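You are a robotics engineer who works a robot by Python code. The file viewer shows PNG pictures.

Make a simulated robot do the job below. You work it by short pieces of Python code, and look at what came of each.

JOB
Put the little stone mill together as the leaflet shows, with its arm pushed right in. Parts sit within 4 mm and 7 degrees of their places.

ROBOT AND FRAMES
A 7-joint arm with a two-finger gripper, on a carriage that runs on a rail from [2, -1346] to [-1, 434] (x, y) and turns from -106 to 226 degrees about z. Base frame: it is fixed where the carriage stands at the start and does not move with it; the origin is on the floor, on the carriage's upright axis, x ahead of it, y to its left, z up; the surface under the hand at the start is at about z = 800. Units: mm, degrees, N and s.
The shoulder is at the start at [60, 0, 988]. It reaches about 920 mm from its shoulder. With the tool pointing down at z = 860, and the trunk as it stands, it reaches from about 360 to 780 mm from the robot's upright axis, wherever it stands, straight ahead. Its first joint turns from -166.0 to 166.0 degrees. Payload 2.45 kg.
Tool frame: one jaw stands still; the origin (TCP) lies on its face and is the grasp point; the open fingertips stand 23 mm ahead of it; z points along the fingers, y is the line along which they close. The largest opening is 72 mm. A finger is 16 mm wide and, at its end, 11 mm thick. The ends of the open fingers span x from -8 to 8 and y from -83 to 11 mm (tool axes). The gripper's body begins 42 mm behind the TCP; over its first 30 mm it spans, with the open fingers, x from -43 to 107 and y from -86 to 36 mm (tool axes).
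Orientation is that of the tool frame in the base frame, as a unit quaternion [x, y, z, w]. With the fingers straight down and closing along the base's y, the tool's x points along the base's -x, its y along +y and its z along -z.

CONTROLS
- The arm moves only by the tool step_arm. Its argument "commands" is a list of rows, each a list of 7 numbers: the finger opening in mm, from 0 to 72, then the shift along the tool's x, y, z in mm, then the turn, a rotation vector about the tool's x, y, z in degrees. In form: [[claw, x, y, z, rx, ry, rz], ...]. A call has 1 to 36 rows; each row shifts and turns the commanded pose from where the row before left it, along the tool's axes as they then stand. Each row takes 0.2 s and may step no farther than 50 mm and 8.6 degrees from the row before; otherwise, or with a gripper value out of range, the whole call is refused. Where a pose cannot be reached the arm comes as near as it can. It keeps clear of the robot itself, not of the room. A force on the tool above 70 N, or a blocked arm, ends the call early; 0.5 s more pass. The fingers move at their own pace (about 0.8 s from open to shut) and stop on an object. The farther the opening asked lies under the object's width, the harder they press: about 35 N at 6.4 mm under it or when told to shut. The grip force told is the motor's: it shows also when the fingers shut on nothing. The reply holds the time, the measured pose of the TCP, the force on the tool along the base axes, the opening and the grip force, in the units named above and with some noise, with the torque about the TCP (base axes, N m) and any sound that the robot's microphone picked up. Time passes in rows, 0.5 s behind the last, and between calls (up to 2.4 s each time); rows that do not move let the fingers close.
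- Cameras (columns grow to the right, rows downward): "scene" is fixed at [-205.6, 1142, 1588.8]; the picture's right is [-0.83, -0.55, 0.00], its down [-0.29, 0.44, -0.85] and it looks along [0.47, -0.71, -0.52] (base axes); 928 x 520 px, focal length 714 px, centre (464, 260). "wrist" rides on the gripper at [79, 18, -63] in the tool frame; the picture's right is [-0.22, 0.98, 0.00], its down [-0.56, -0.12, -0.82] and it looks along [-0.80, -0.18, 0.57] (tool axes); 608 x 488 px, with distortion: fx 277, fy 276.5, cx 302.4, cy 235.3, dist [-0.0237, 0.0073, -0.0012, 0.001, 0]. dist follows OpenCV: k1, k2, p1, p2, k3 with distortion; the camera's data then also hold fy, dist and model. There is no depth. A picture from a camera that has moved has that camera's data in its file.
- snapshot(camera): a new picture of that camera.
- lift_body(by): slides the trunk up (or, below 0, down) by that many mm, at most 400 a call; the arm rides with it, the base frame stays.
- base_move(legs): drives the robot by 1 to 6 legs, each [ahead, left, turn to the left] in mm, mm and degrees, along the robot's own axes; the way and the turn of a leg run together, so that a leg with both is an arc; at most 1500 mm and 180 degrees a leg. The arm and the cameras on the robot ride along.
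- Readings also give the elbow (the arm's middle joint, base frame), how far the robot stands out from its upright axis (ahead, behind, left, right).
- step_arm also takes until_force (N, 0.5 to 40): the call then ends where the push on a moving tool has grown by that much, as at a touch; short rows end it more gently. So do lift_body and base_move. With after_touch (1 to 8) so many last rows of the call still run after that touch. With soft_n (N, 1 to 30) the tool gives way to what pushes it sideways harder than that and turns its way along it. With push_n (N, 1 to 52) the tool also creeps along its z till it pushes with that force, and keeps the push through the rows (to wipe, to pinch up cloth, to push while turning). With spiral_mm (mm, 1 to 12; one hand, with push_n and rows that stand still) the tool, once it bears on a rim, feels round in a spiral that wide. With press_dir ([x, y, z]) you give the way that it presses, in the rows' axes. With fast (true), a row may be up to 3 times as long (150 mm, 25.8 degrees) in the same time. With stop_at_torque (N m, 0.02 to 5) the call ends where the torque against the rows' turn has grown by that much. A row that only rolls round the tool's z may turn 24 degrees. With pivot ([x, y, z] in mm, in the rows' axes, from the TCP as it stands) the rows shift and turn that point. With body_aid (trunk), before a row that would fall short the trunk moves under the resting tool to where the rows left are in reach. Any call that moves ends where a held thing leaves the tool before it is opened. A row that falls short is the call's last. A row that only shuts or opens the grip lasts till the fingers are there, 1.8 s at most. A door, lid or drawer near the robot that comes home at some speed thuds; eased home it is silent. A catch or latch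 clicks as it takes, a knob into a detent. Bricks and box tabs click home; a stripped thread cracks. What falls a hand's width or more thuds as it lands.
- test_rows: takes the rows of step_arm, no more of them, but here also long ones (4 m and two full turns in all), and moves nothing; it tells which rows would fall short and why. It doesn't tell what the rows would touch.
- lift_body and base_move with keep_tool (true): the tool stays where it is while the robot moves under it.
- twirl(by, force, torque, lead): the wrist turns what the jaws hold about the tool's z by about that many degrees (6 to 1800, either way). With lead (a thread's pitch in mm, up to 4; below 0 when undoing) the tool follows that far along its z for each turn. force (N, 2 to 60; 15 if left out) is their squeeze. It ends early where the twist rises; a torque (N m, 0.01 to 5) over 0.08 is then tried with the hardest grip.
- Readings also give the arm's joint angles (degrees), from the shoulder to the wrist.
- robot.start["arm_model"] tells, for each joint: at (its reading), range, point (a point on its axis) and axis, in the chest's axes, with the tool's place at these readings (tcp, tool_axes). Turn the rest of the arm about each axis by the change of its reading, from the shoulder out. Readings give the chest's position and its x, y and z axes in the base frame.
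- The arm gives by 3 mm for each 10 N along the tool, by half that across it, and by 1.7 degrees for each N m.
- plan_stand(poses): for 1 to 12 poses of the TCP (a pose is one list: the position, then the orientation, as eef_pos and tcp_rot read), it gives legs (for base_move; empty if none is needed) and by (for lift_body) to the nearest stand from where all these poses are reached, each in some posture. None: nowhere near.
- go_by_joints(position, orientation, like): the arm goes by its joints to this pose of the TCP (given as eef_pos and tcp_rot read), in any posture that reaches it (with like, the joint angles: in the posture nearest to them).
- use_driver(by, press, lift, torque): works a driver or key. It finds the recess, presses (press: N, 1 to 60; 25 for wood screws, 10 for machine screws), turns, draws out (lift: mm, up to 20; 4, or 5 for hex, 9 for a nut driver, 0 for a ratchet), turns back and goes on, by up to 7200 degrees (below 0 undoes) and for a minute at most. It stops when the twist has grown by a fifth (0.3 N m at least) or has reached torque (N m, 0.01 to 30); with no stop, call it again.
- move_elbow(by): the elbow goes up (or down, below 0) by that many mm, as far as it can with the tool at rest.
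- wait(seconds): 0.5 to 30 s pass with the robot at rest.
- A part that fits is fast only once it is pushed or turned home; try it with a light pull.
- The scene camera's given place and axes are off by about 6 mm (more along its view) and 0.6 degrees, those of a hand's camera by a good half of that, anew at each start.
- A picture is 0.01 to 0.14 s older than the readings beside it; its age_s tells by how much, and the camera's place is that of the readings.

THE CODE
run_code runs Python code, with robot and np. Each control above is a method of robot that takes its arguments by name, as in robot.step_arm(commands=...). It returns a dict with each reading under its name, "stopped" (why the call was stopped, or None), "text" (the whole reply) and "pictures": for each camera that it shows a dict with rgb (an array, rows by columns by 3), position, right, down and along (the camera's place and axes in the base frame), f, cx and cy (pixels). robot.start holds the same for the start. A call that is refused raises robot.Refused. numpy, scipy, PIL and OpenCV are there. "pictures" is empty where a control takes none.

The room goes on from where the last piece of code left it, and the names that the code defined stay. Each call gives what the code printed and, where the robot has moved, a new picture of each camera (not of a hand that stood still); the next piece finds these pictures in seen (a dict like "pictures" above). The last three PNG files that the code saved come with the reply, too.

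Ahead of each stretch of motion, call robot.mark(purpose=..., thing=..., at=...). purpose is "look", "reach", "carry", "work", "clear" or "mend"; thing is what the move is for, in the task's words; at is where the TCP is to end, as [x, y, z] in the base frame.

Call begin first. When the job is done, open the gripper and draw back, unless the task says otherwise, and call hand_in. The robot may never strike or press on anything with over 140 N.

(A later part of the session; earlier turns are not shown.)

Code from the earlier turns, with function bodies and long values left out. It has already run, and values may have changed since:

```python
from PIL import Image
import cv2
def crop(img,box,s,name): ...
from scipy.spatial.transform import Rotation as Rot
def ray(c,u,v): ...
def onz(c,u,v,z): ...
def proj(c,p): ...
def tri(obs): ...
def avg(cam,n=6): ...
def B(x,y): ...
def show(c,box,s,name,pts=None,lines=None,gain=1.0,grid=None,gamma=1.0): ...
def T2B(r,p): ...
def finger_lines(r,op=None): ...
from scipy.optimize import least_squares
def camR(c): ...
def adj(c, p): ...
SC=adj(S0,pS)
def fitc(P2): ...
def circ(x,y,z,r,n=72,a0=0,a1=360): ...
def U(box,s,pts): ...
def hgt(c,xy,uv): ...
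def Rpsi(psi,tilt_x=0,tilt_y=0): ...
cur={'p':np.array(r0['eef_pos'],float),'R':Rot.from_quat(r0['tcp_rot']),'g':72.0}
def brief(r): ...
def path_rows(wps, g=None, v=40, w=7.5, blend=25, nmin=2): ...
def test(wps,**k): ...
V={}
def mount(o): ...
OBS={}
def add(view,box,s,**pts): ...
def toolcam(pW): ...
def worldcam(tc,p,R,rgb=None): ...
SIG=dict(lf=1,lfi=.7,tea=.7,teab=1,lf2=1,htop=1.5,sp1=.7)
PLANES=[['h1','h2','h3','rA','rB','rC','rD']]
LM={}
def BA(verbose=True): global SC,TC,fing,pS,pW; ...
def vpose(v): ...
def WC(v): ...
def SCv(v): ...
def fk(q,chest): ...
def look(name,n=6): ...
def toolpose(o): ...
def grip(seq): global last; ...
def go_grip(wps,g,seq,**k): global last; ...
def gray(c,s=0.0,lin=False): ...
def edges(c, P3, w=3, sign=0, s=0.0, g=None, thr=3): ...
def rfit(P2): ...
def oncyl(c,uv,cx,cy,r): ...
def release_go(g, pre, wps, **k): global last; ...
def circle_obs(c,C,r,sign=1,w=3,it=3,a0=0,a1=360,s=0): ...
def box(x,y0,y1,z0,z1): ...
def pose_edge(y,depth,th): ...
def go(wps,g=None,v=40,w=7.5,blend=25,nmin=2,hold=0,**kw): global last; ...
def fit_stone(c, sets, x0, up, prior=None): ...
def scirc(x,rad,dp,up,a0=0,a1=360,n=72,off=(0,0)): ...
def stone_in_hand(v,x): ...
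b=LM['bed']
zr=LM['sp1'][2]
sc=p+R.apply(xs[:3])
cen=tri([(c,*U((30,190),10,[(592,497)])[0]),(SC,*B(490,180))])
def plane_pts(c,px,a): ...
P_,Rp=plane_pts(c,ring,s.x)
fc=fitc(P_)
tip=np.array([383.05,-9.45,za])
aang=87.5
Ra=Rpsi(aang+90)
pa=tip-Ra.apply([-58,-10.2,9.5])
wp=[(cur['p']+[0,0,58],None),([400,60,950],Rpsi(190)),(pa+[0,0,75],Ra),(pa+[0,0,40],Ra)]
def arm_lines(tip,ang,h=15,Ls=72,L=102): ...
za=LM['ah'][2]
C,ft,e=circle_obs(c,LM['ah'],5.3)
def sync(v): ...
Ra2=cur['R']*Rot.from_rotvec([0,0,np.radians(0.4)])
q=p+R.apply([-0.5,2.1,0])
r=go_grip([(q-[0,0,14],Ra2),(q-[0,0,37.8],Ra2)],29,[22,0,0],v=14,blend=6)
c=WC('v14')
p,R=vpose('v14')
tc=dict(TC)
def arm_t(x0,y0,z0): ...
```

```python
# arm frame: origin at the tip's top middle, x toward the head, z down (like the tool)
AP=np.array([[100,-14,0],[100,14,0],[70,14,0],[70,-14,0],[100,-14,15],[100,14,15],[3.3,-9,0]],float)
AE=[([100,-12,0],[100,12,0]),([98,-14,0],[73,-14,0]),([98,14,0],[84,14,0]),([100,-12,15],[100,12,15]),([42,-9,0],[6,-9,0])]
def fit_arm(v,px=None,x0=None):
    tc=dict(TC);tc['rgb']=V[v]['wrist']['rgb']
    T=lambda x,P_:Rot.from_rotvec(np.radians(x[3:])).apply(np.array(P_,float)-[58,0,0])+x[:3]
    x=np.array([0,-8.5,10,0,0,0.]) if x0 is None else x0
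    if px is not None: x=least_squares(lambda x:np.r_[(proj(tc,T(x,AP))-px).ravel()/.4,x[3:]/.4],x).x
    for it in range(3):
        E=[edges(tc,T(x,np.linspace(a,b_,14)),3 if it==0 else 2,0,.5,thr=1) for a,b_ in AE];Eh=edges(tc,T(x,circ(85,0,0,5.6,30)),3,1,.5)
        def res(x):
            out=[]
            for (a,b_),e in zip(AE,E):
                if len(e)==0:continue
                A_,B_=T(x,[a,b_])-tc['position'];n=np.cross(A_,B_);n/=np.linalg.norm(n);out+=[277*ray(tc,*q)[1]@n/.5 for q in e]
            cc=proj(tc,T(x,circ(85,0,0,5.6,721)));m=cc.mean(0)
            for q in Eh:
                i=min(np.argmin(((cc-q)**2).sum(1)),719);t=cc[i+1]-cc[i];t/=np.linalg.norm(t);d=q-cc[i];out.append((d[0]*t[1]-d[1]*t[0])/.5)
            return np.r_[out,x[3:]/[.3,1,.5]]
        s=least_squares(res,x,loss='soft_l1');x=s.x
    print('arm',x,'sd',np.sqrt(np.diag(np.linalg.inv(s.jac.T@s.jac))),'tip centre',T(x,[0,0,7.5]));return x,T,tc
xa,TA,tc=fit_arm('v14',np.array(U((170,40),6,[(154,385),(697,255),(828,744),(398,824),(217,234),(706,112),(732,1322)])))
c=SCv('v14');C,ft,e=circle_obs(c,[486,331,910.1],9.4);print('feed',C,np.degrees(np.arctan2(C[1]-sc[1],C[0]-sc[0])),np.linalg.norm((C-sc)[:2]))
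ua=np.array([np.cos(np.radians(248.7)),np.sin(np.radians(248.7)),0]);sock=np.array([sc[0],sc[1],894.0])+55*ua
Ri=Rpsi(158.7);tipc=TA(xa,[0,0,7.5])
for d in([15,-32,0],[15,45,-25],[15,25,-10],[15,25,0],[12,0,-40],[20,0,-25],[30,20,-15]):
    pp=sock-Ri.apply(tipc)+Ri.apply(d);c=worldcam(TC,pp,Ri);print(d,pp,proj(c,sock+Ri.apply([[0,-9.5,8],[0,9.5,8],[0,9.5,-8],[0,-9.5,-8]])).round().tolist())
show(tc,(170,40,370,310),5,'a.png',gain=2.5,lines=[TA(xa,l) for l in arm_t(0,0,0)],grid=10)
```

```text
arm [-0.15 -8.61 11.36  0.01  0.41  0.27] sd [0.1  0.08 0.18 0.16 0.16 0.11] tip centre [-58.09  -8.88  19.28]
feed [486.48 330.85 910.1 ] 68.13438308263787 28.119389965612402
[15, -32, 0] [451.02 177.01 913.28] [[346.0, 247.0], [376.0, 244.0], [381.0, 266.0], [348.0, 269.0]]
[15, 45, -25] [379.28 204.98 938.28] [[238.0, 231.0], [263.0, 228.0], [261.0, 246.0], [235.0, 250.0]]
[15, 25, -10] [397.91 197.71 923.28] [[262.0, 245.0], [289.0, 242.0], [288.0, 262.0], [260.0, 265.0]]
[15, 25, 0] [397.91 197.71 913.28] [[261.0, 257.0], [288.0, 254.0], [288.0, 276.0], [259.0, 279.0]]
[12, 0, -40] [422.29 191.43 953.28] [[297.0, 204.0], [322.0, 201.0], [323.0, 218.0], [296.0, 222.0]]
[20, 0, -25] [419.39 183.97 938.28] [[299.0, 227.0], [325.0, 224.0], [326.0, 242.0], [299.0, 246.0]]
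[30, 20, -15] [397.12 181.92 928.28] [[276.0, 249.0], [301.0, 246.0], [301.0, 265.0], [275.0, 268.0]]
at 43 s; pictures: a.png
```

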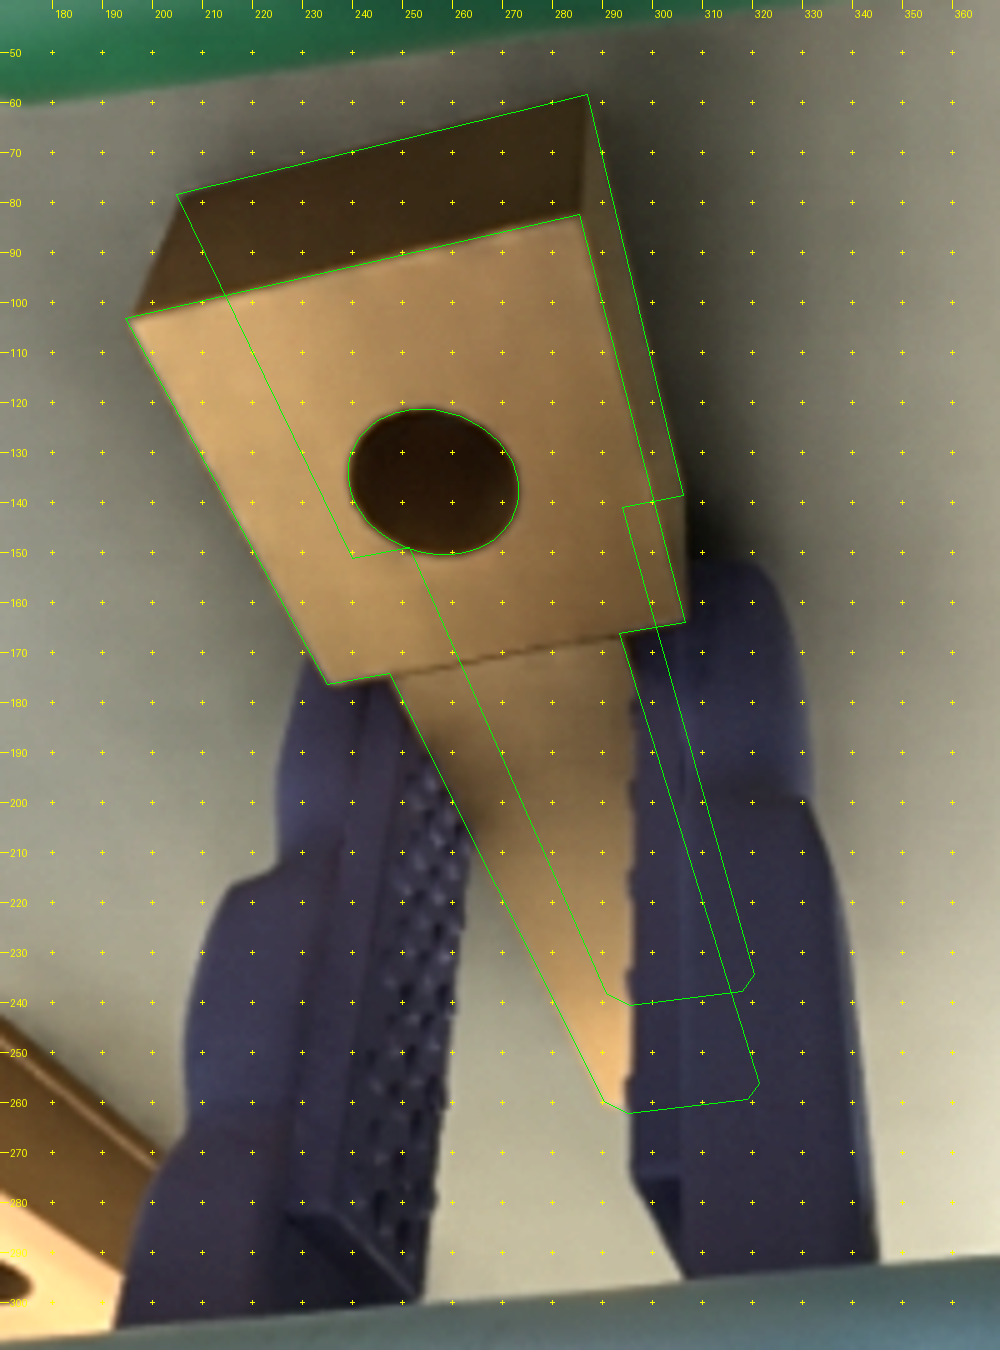

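```python
sync('v14')
Ri=Rpsi(158.6);pi0=sock-Ri.apply(tipc)
pv=pi0+Ri.apply([20,-35,0])
wp=[([372,-62,885],None),([445,90,925],Rpsi(163)),(pv,Ri)]
test(wp)
robot.mark(purpose='carry',thing='the wooden arm',at=(pi0-31*ua).tolist())
r=go(wp,v=34)
o=look('v15');c=WC('v15');xa,TA,tc=fit_arm('v15',None,xa);print(vpose('v15')[0],cur['p'])
def sock_lines(sock,ang):
    Q=Rpsi(ang-90);return [sock+Q.apply([[-.8,-9.5,8],[0,0,8],[-.8,9.5,8],[-.8,9.5,-8],[0,0,-8],[-.8,-9.5,-8],[-.8,-9.5,8]])]
L=sock_lines(sock,248.7)+[circ(*b,55),circ(b[0],b[1],zr,95),circ(b[0],b[1],zr,87),circ(sc[0],sc[1],907.1,55)]
show(c,(180,100,520,310),4.5,'a.png',gain=2.5,lines=L)
show(c,(335,230,395,300),16,'b.png',gain=3.5,lines=L)
show(SCv('v15'),(360,180,510,300),9,'c.png',gain=1.3,lines=[vpose('v15')[0]+vpose('v15')[1].apply(TA(xa,l)) for l in arm_t(0,0,0)])
```

```text
11 every row is in reach
t 45.9 pos [451.8, 172.4, 912.6] psi 158.8 z [0.004, 0.001, -1.0] F [-0.8, 0.6, -0.7] M [0.0, -0.05, -0.02] op 16.7 ff 35.2 stop None
    joint angles: [-11.7, 26.3, 15.1, 119.6, -22.0, 40.8, -44.6]
    joints allow a turn about the tool's z of: [360.0, -160.0]
arm [-0.03 -8.56 11.07 -0.08  0.21  0.27] sd [0.1  0.09 0.23 0.24 0.16 0.1 ] tip centre [-58.    -8.83  18.78]
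[451.64 171.44 912.45] [451.85 171.27 913.28]
at 46 s; pictures: scene, wrist, a.png, b.png, c.png
```

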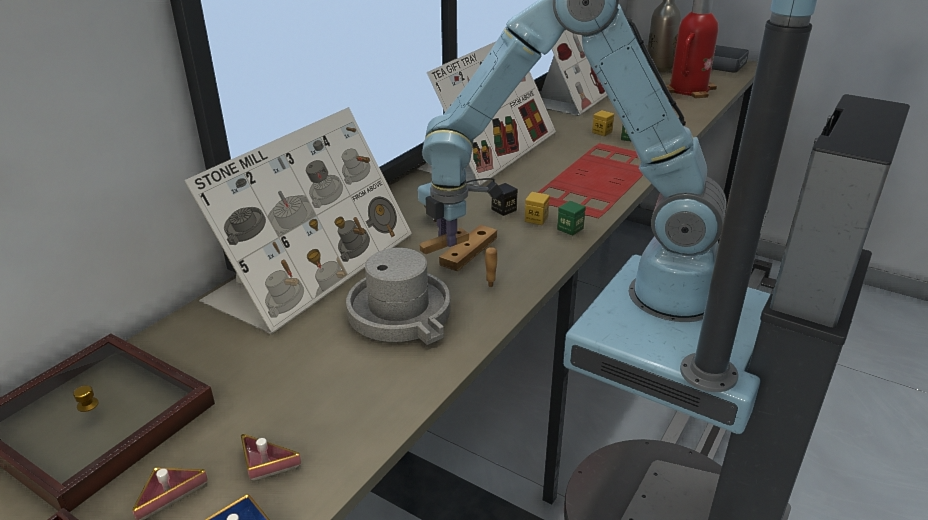

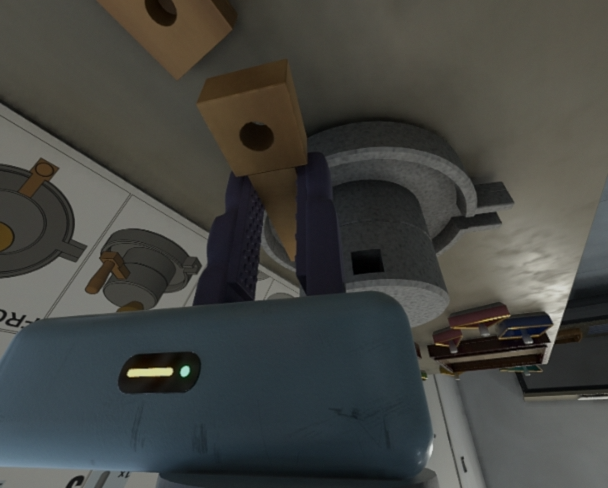

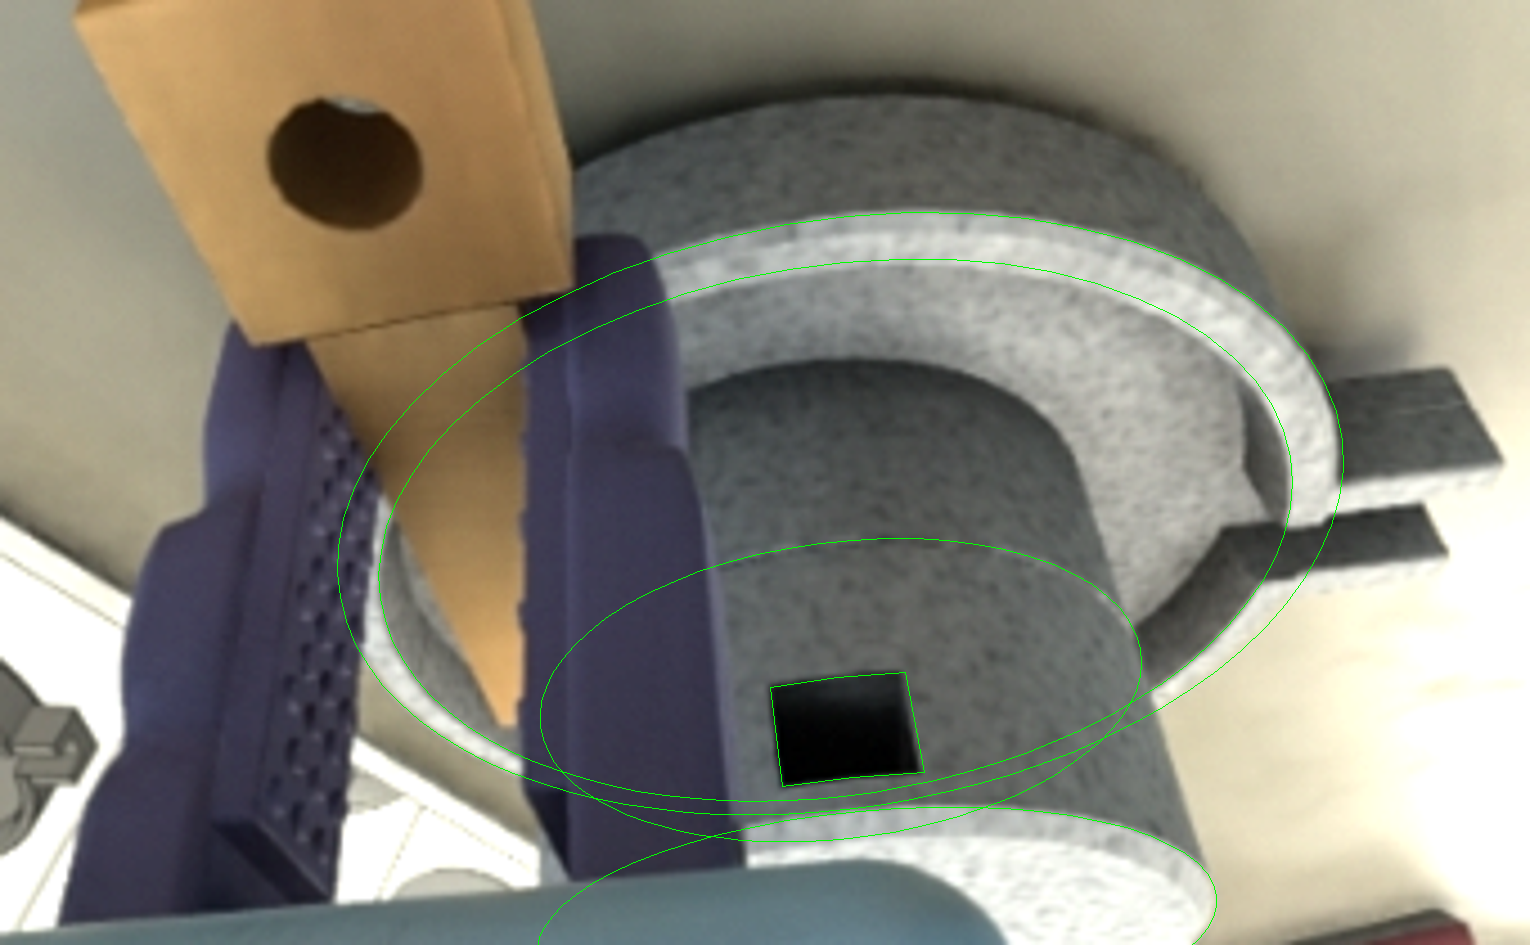

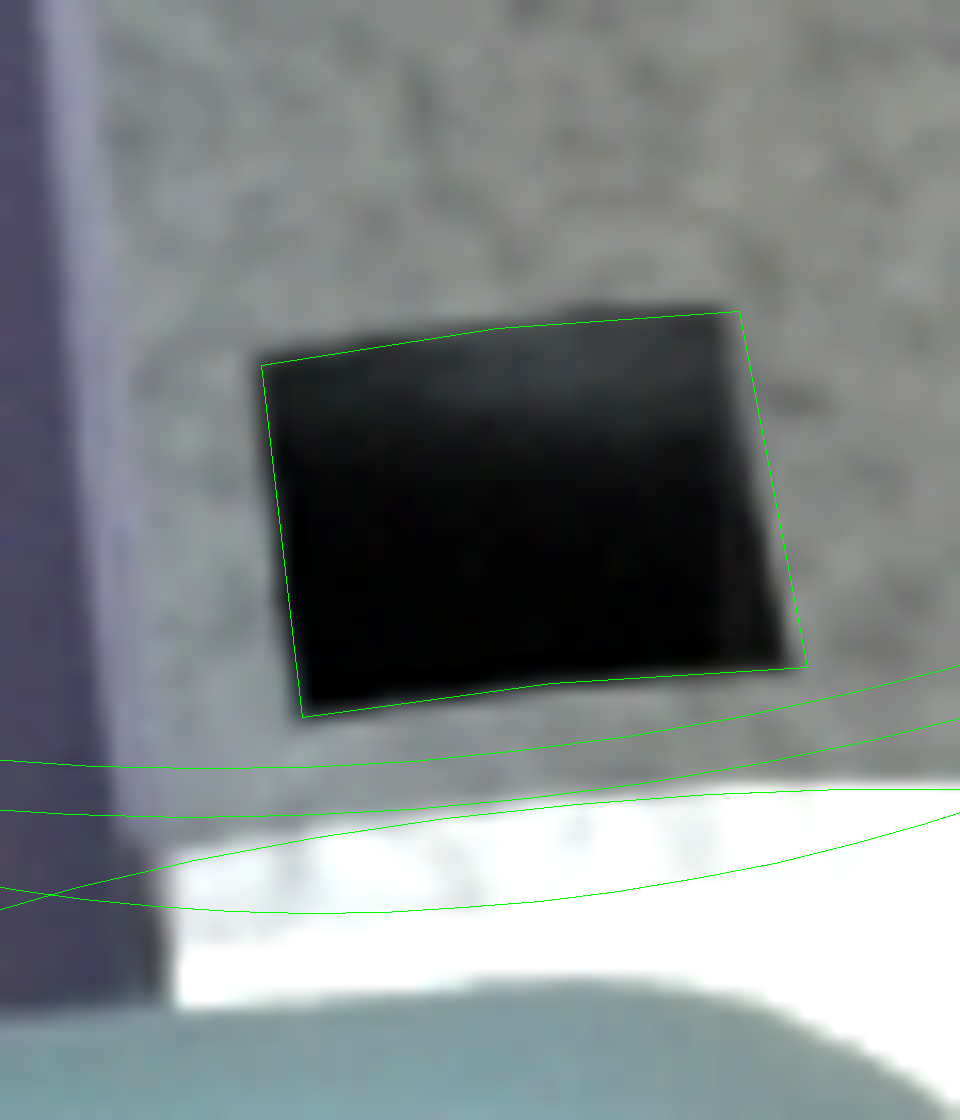

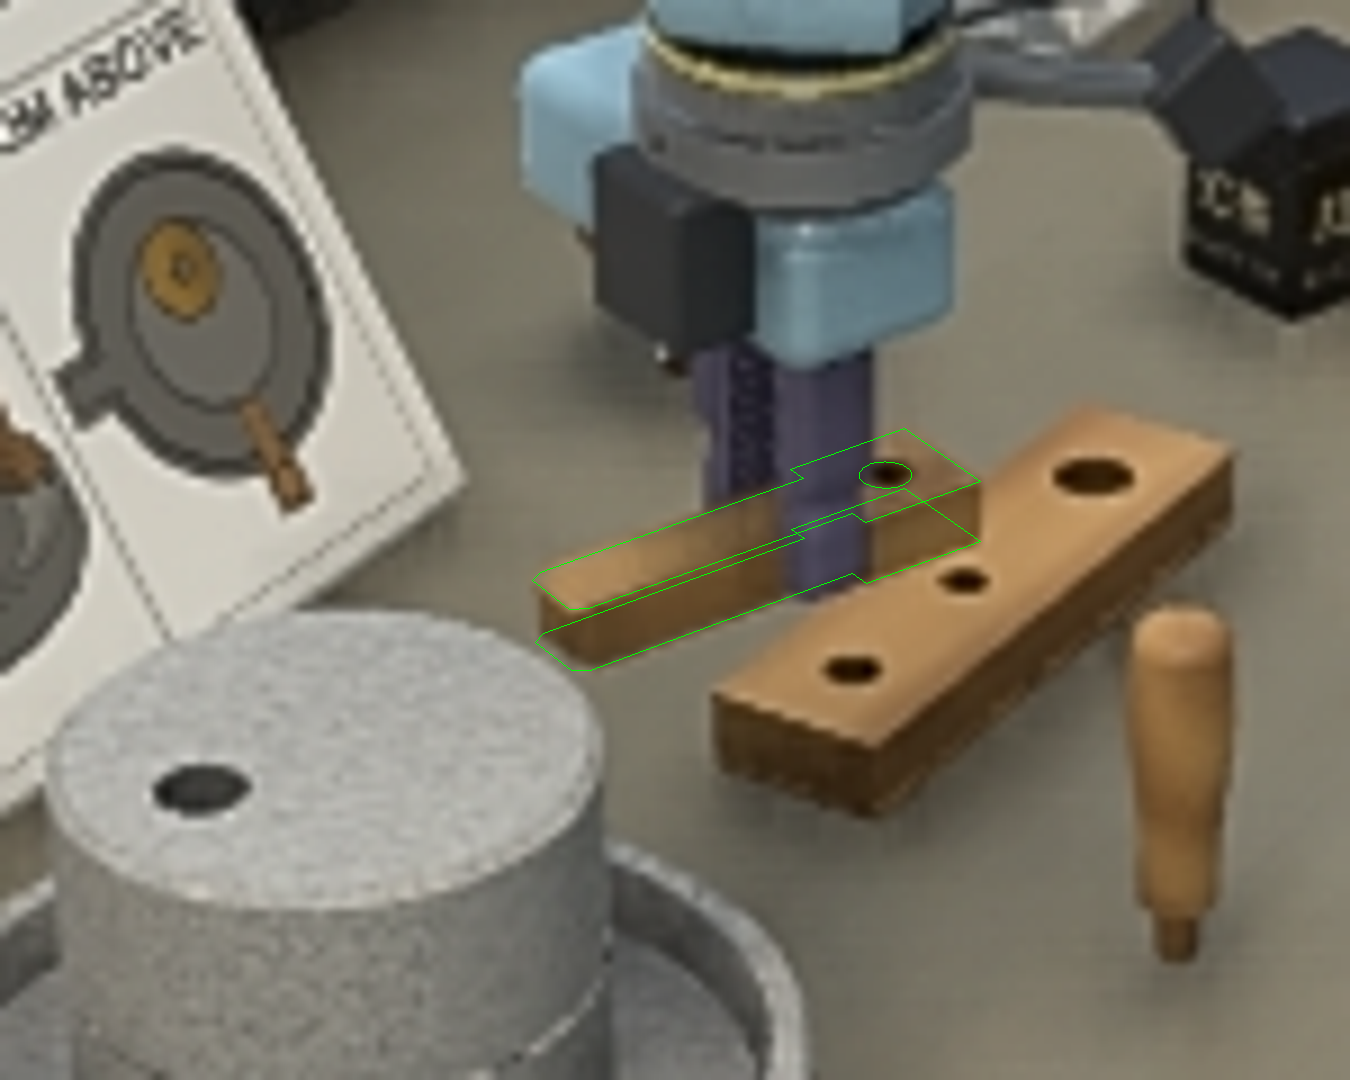

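```python
p,R=sync('v15')
sock=sock+Ri.apply([0,-0.3,0.1]);tipc=np.array([-58,-8.8,18.8])
pi0=sock-R.apply(tipc)
robot.mark(purpose='carry',thing='the wooden arm',at=(pi0-31*ua).tolist())
r=go([(pi0+10*ua,None),(pi0+3.5*ua,None)],v=14,blend=6)
o=look('v16');c=WC('v16');p,R=vpose('v16');print(p,cur['p'],'socket in tool',R.inv().apply(sock-p))
L=sock_lines(sock,248.8)+[circ(*b,55),circ(b[0],b[1],zr,95),circ(b[0],b[1],zr,87),circ(sc[0],sc[1],907.1,55)]
show(c,(130,100,520,310),4,'a.png',gain=2.5,lines=L,pts=[LM['sp1']])
show(c,(265,235,325,305),16,'b.png',gain=3.5,lines=sock_lines(sock,248.8))
```

```text
t 47.5 pos [425.1, 199.1, 913.1] psi 158.8 z [0.003, 0.002, -1.0] F [-0.4, -0.3, 0.9] M [0.0, 0.01, -0.01] op 16.7 ff 35.4 stop None
    joint angles: [-16.2, 25.2, 15.4, 121.8, -21.7, 39.6, -39.2]
    joints allow a turn about the tool's z of: [360.0, -160.0]
[425.07 198.55 912.76] [425.74 199.24 912.5 ] socket in tool [-62.36  -9.22  19.12]
at 48 s; pictures: scene, wrist, a.png, b.png
```

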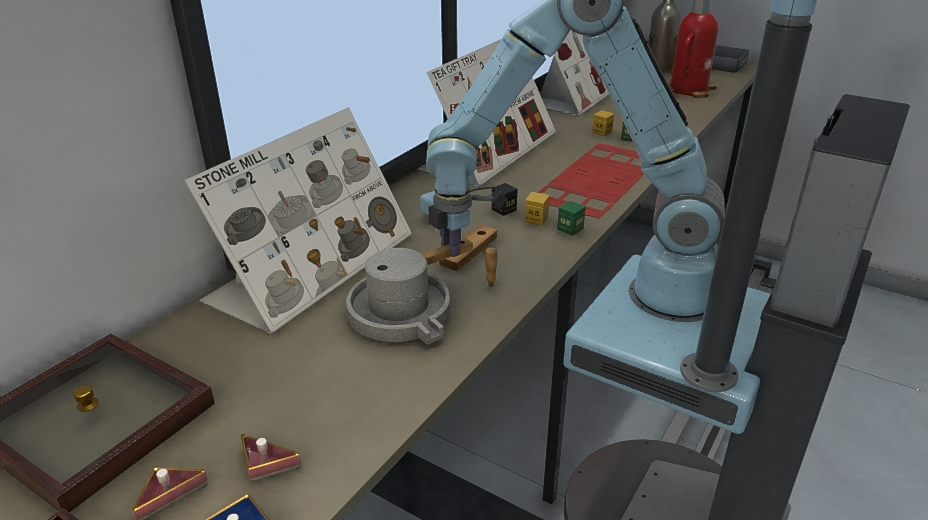

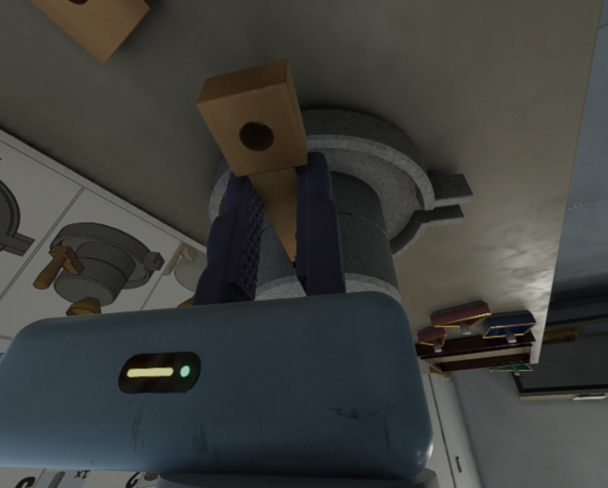

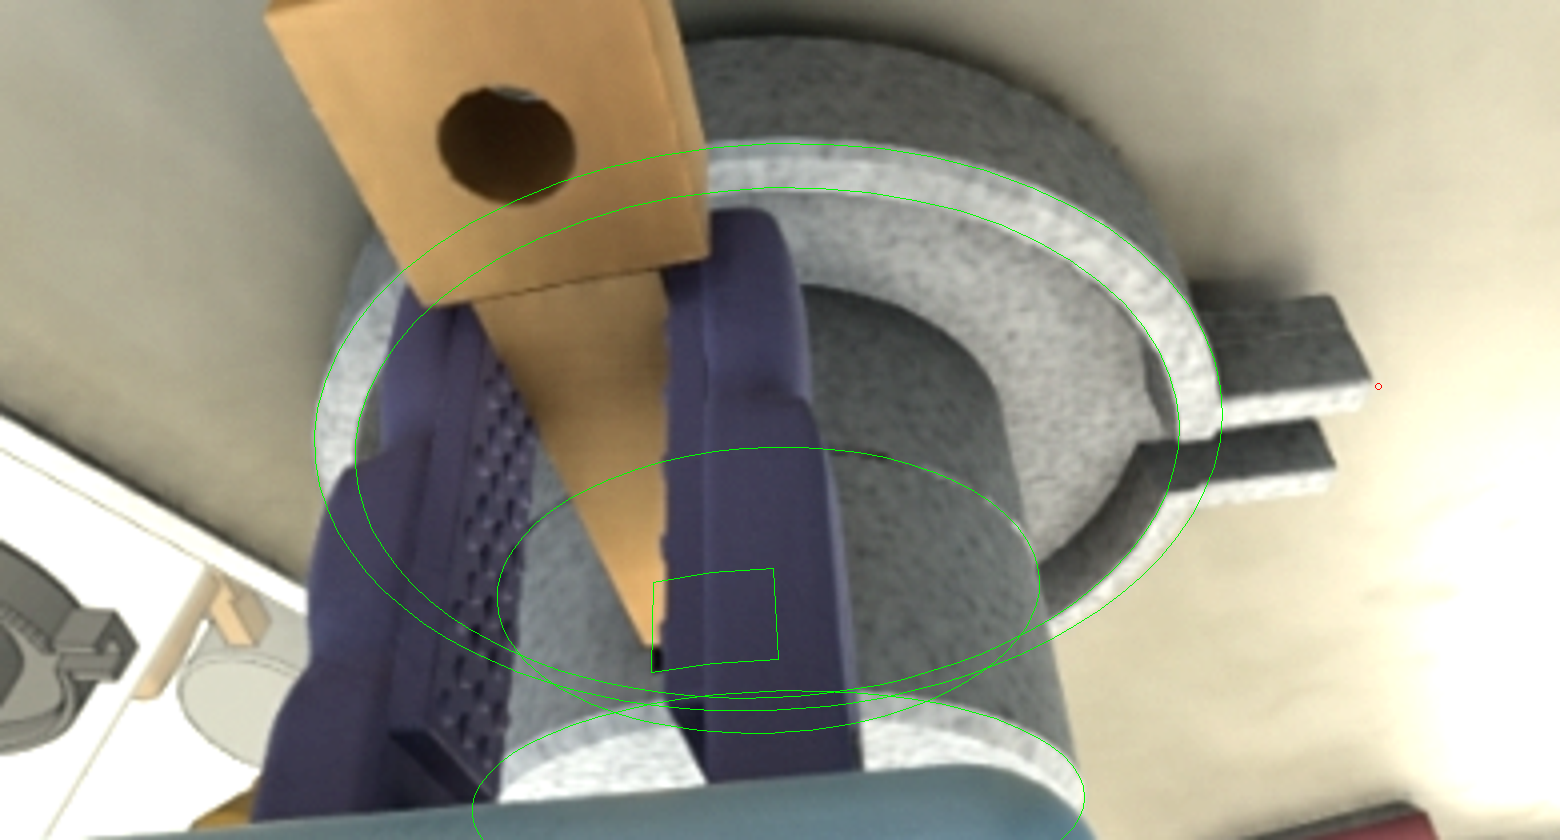

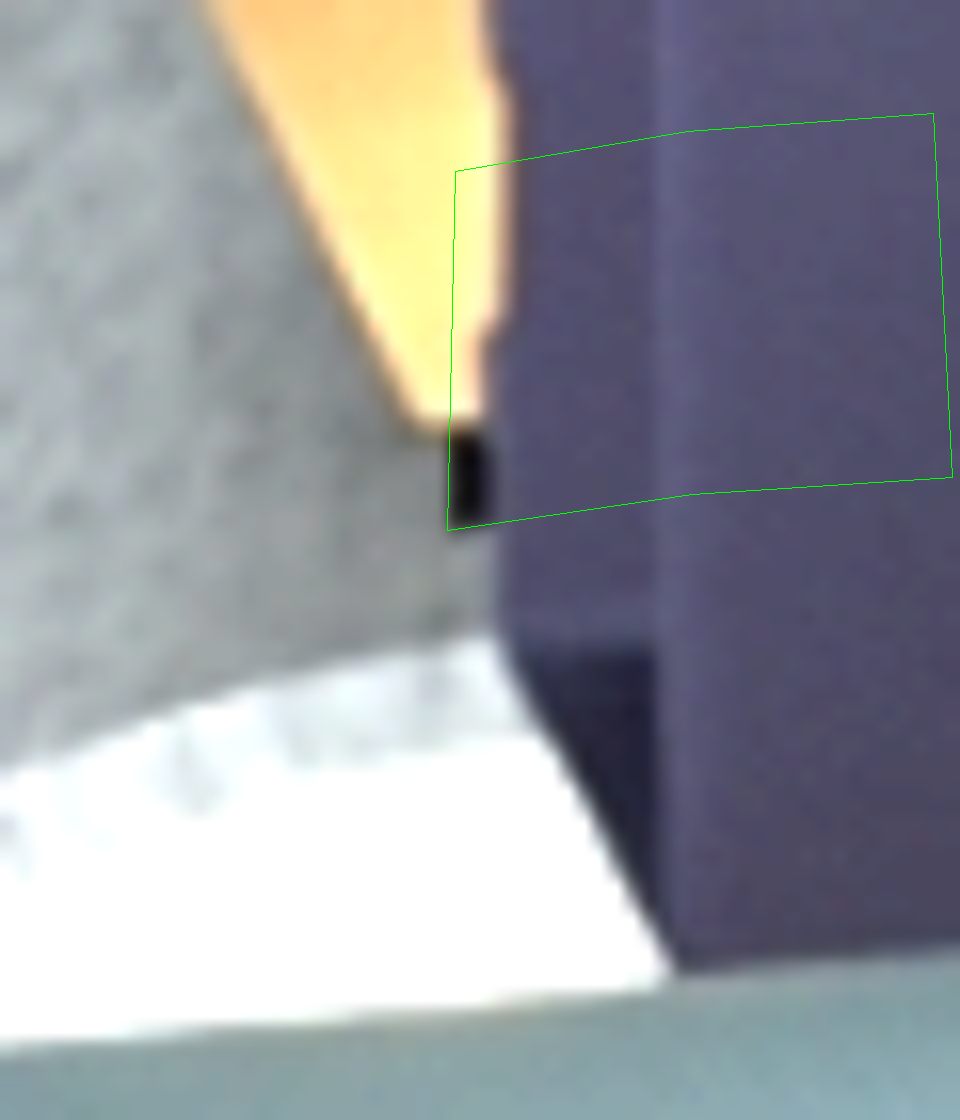

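```python
p16,R=sync('v16')
robot.mark(purpose='work',thing='the wooden arm',at=(pi0-31*ua).tolist())
q=p16+Ri.apply([0,-0.3,0])
r=go([(q-3*ua,None),(q-39*ua,None)],v=3,blend=1,until_force=7)
o=look('v17');c=WC('v17');p,R=vpose('v17');print(p,cur['p'],'socket in tool',R.inv().apply(sock-p))
L=sock_lines(sock,248.8)+[circ(*b,55),circ(b[0],b[1],zr,95),circ(b[0],b[1],zr,87),circ(sc[0],sc[1],907.1,55)]
show(c,(130,40,520,310),4,'a.png',gain=2.5,lines=L+[p+R.apply(TA(xa,l)) for l in arm_t(0,0,0)[:1]],pts=[LM['sp1']])
```

```text
t 50.9 pos [439.8, 234.2, 913.8] psi 158.7 z [0.001, -0.002, -1.0] F [-1.0, -2.5, -2.2] M [-0.09, 0.08, -0.08] op 16.7 ff 34.7 stop None
    joint angles: [-20.1, 28.2, 15.2, 115.8, -23.1, 43.6, -37.1]
    joints allow a turn about the tool's z of: [350.0, -160.0]
[439.18 234.81 913.6 ] [439.52 234.77 912.76] socket in tool [-23.55  -9.17  19.72]
at 51 s; pictures: scene, wrist, a.png
```

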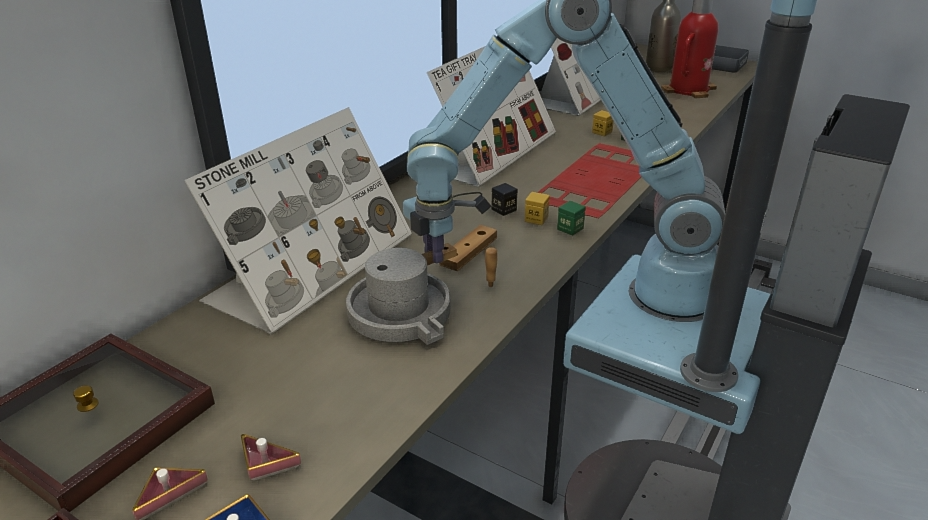

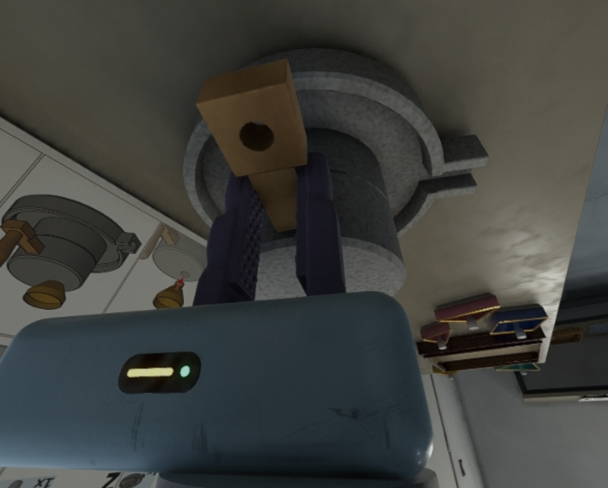

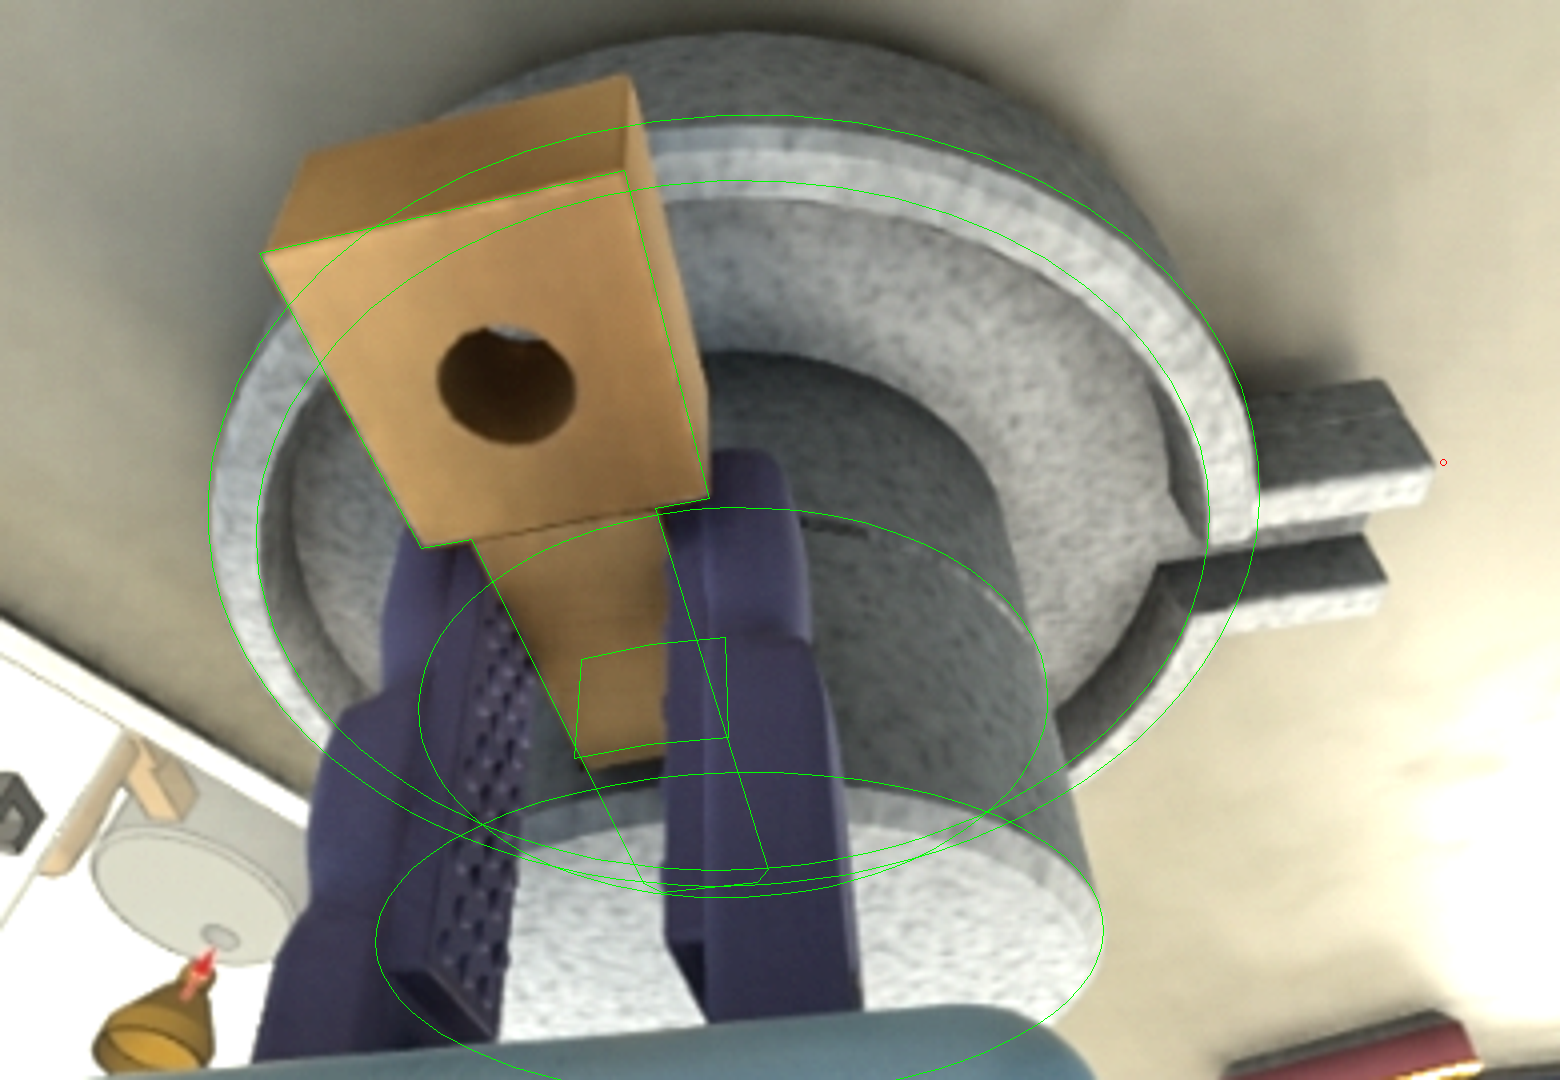

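```python
def stone_world(v,x,rngs):
    c=WC(v)
    for w in(5,2.5):
        sets=[(c,rad,dp,edges(c,scirc(x,rad,dp,1,a0,a1,24),w,0,0.7,thr=1)) for rad,dp,a0,a1 in rngs]
        x=fit_stone(c,sets,np.r_[x[:3],0,0],1,prior=np.array([9,9,9,.1,.1]))
    return x
xw=stone_world('v17',np.array([476.5,305.7,910.3,0,0]),[(55,3,165,205),(52,0,120,200),(55,3,248,268),(52,0,248,268)])
p,R=vpose('v17');e=p+R.apply(TA(xa,[100,0,7.5]));print('arm end radius',np.linalg.norm((e-xw[:3])[:2]),e)
def shift(a,b_,box):
    x0,y0,x1,y1=box;A=gray(a)[y0:y1,x0:x1].astype(np.float32);B_=gray(b_)[y0:y1,x0:x1].astype(np.float32)
    M=np.eye(2,3,dtype=np.float32);cc,M=cv2.findTransformECC(A,B_,M,cv2.MOTION_TRANSLATION,(3,100,1e-6),None,1);return M[:,2],round(cc,3)
print('base',shift(V['v13']['scene'],V['v17']['scene'],(340,312,450,350)),'runner',shift(V['v13']['scene'],V['v17']['scene'],(372,260,394,276)))
show(WC('v17'),(230,180,430,310),7,'a.png',gain=2.5,lines=[scirc(xw,52,0,1),scirc(xw,55,3,1)])
```

```text
stone [476.25 305.76 910.76   0.06  -0.01] med 0.10261138412770154 sd [0.12 0.48 0.32 0.11 0.1 ] 96
stone [476.27 305.8  910.73   0.05  -0.01] med 0.09909036708494152 sd [0.12 0.47 0.32 0.1  0.1 ] 93
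arm end radius 121.62253763260308 [431.73 192.63 895.21]
base (array([0.01, 0.04], dtype=float32), 0.995) runner (array([-0.09,  0.06], dtype=float32), 0.989)
at 51 s; pictures: a.png
```

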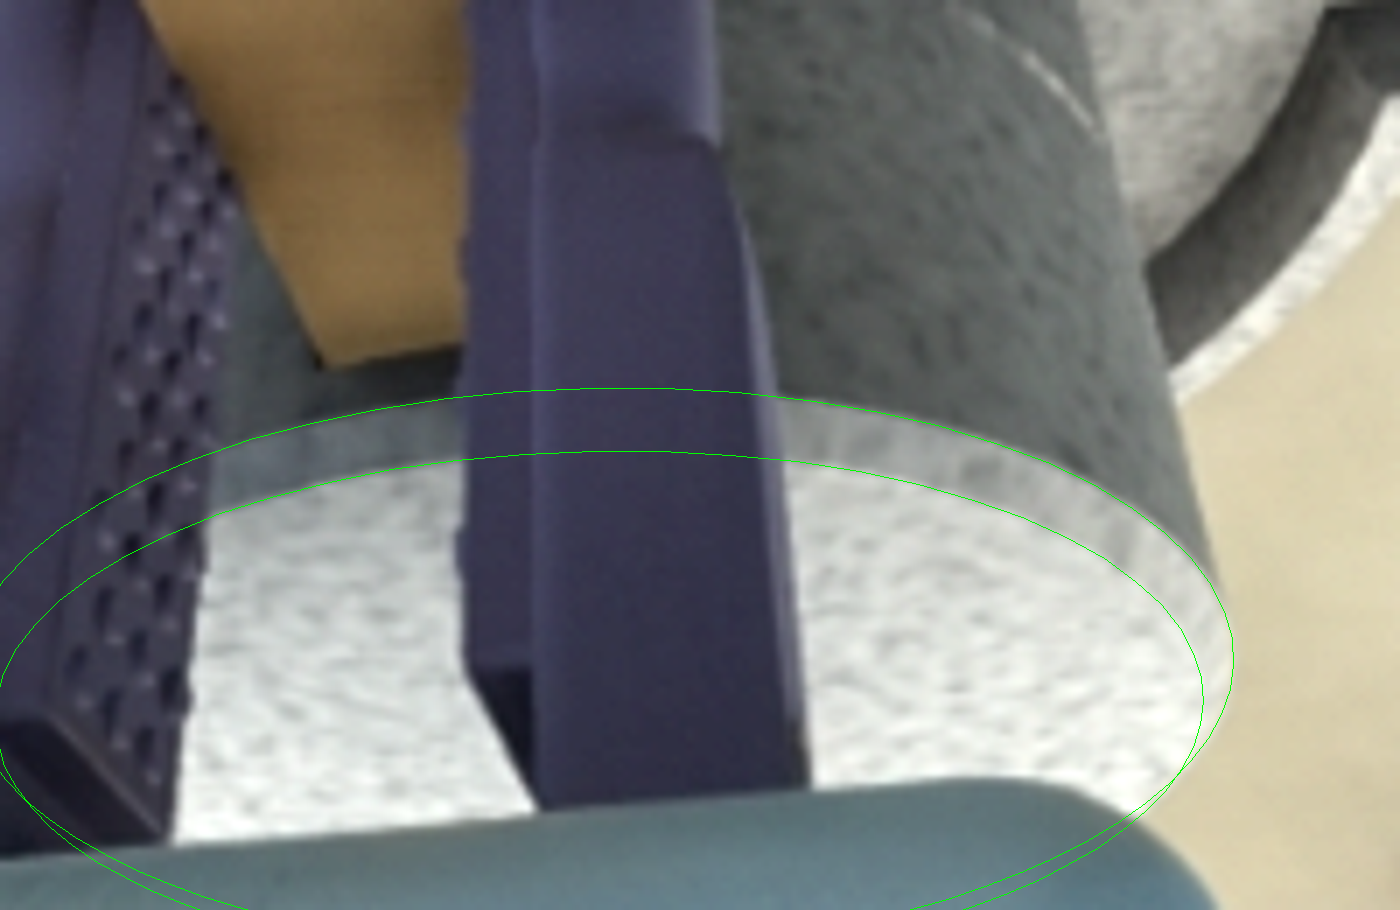

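```python
robot.mark(purpose='work',thing='the wooden arm',at=(cur['p']-2*ua).tolist())
r=go([(cur['p']-6*ua+[0,0,-0.3],None)],v=1.2,until_force=9)
o=look('v18');p,R=vpose('v18');print(p,cur['p'])
xa,TA,tc=fit_arm('v18',None,xa)
xw=stone_world('v18',xw,[(55,3,165,205),(52,0,120,200),(55,3,248,268),(52,0,248,268)])
e=p+R.apply(TA(xa,[100,0,7.5]));print('arm end radius',np.linalg.norm((e-xw[:3])[:2]),e)
print('base',shift(V['v13']['scene'],V['v18']['scene'],(340,312,450,350)),'runner',shift(V['v13']['scene'],V['v18']['scene'],(372,260,394,276)))
```

```text
t 52.9 pos [440.7, 235.4, 913.9] psi 158.7 z [-0.001, -0.003, -1.0] F [-1.5, -5.1, 0.8] M [-0.04, -0.04, -0.07] op 16.7 ff 35.1 stop stopped in row 8: the force on the tool changed by as much as was asked; the commanded pose now lies on the row's line, as far along as the tool got
    joint angles: [-20.2, 28.4, 15.1, 115.5, -23.3, 43.9, -37.0]
    joints allow a turn about the tool's z of: [350.0, -160.0]
    stopped in row 8: the force on the tool changed by as much as was asked; the commanded pose now lies on the row's line, as far along as the tool got
[440.18 235.69 913.26] [439.87 235.66 912.72]
arm [ 0.44 -8.19 10.56 -0.02  0.88  0.35] sd [0.13 0.12 0.27 0.16 0.29 0.15] tip centre [-57.43  -8.54  18.94]
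stone [477.33 306.69 910.26   0.05  -0.02] med 0.09678299691602309 sd [0.13 0.48 0.34 0.11 0.1 ] 94
stone [477.33 306.76 910.21   0.05  -0.01] med 0.09221635043493512 sd [0.12 0.47 0.33 0.11 0.1 ] 94
arm end radius 122.3300672395528 [432.08 193.11 895.99]
base (array([0.02, 0.05], dtype=float32), 0.994) runner (array([-0.86,  0.24], dtype=float32), 0.947)
at 53 s; pictures: scene, wrist
```

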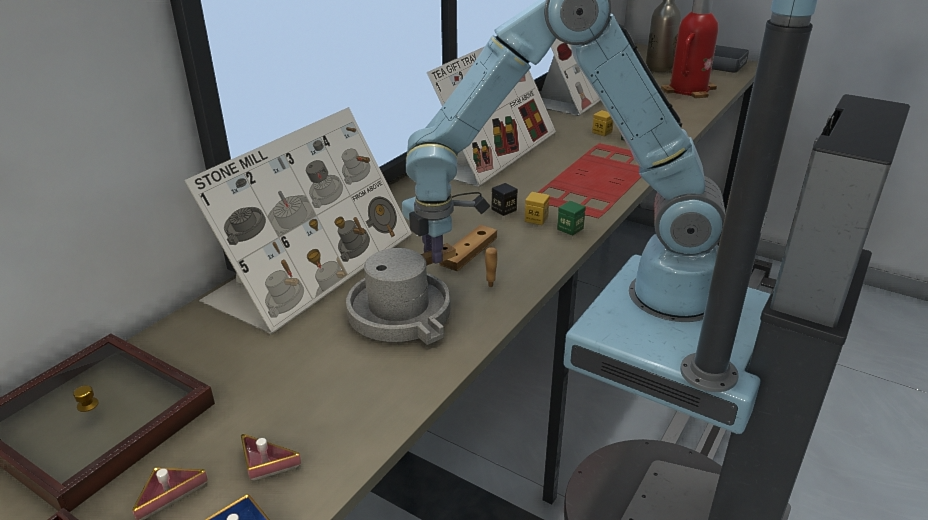

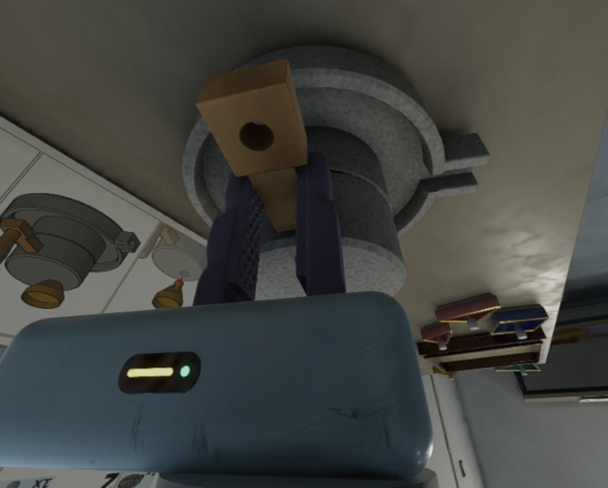

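```python
def rect(v,name,ext=150,N=1200):
    c=WC(v);g=np.linspace(-ext,ext,N)*fc[2]/95.7;X,Y=np.meshgrid(g,g);Q=Rp.apply(np.c_[fc[0]-Y.ravel(),fc[1]-X.ravel(),0*X.ravel()])+cen[0];q=proj(c,Q).reshape(N,N,2).astype(np.float32)
    im=np.clip(cv2.remap(c['rgb'],q[...,0],q[...,1],cv2.INTER_CUBIC)*2.0,0,255).astype(np.uint8)
    if name:Image.fromarray(im).save(name)
    return im
im15=rect('v15','a.png');im1=rect('v1','b.png')
c=SCv('v18');C,ft,e=circle_obs(c,[487,332,910.1],9.4);print('feed now',C)
c=SCv('v13');C0,ft,e=circle_obs(c,[487,332,910.1],9.4);print('feed before',C0,'bed',LM['bed'])
show(SCv('v18'),(355,235,465,335),12,'c.png',gain=1.3)
```

```text
feed now [487.31 332.39 910.1 ]
feed before [486.48 330.85 910.1 ] bed [475.65 304.37 862.11]
at 53 s; pictures: a.png, b.png, c.png
```

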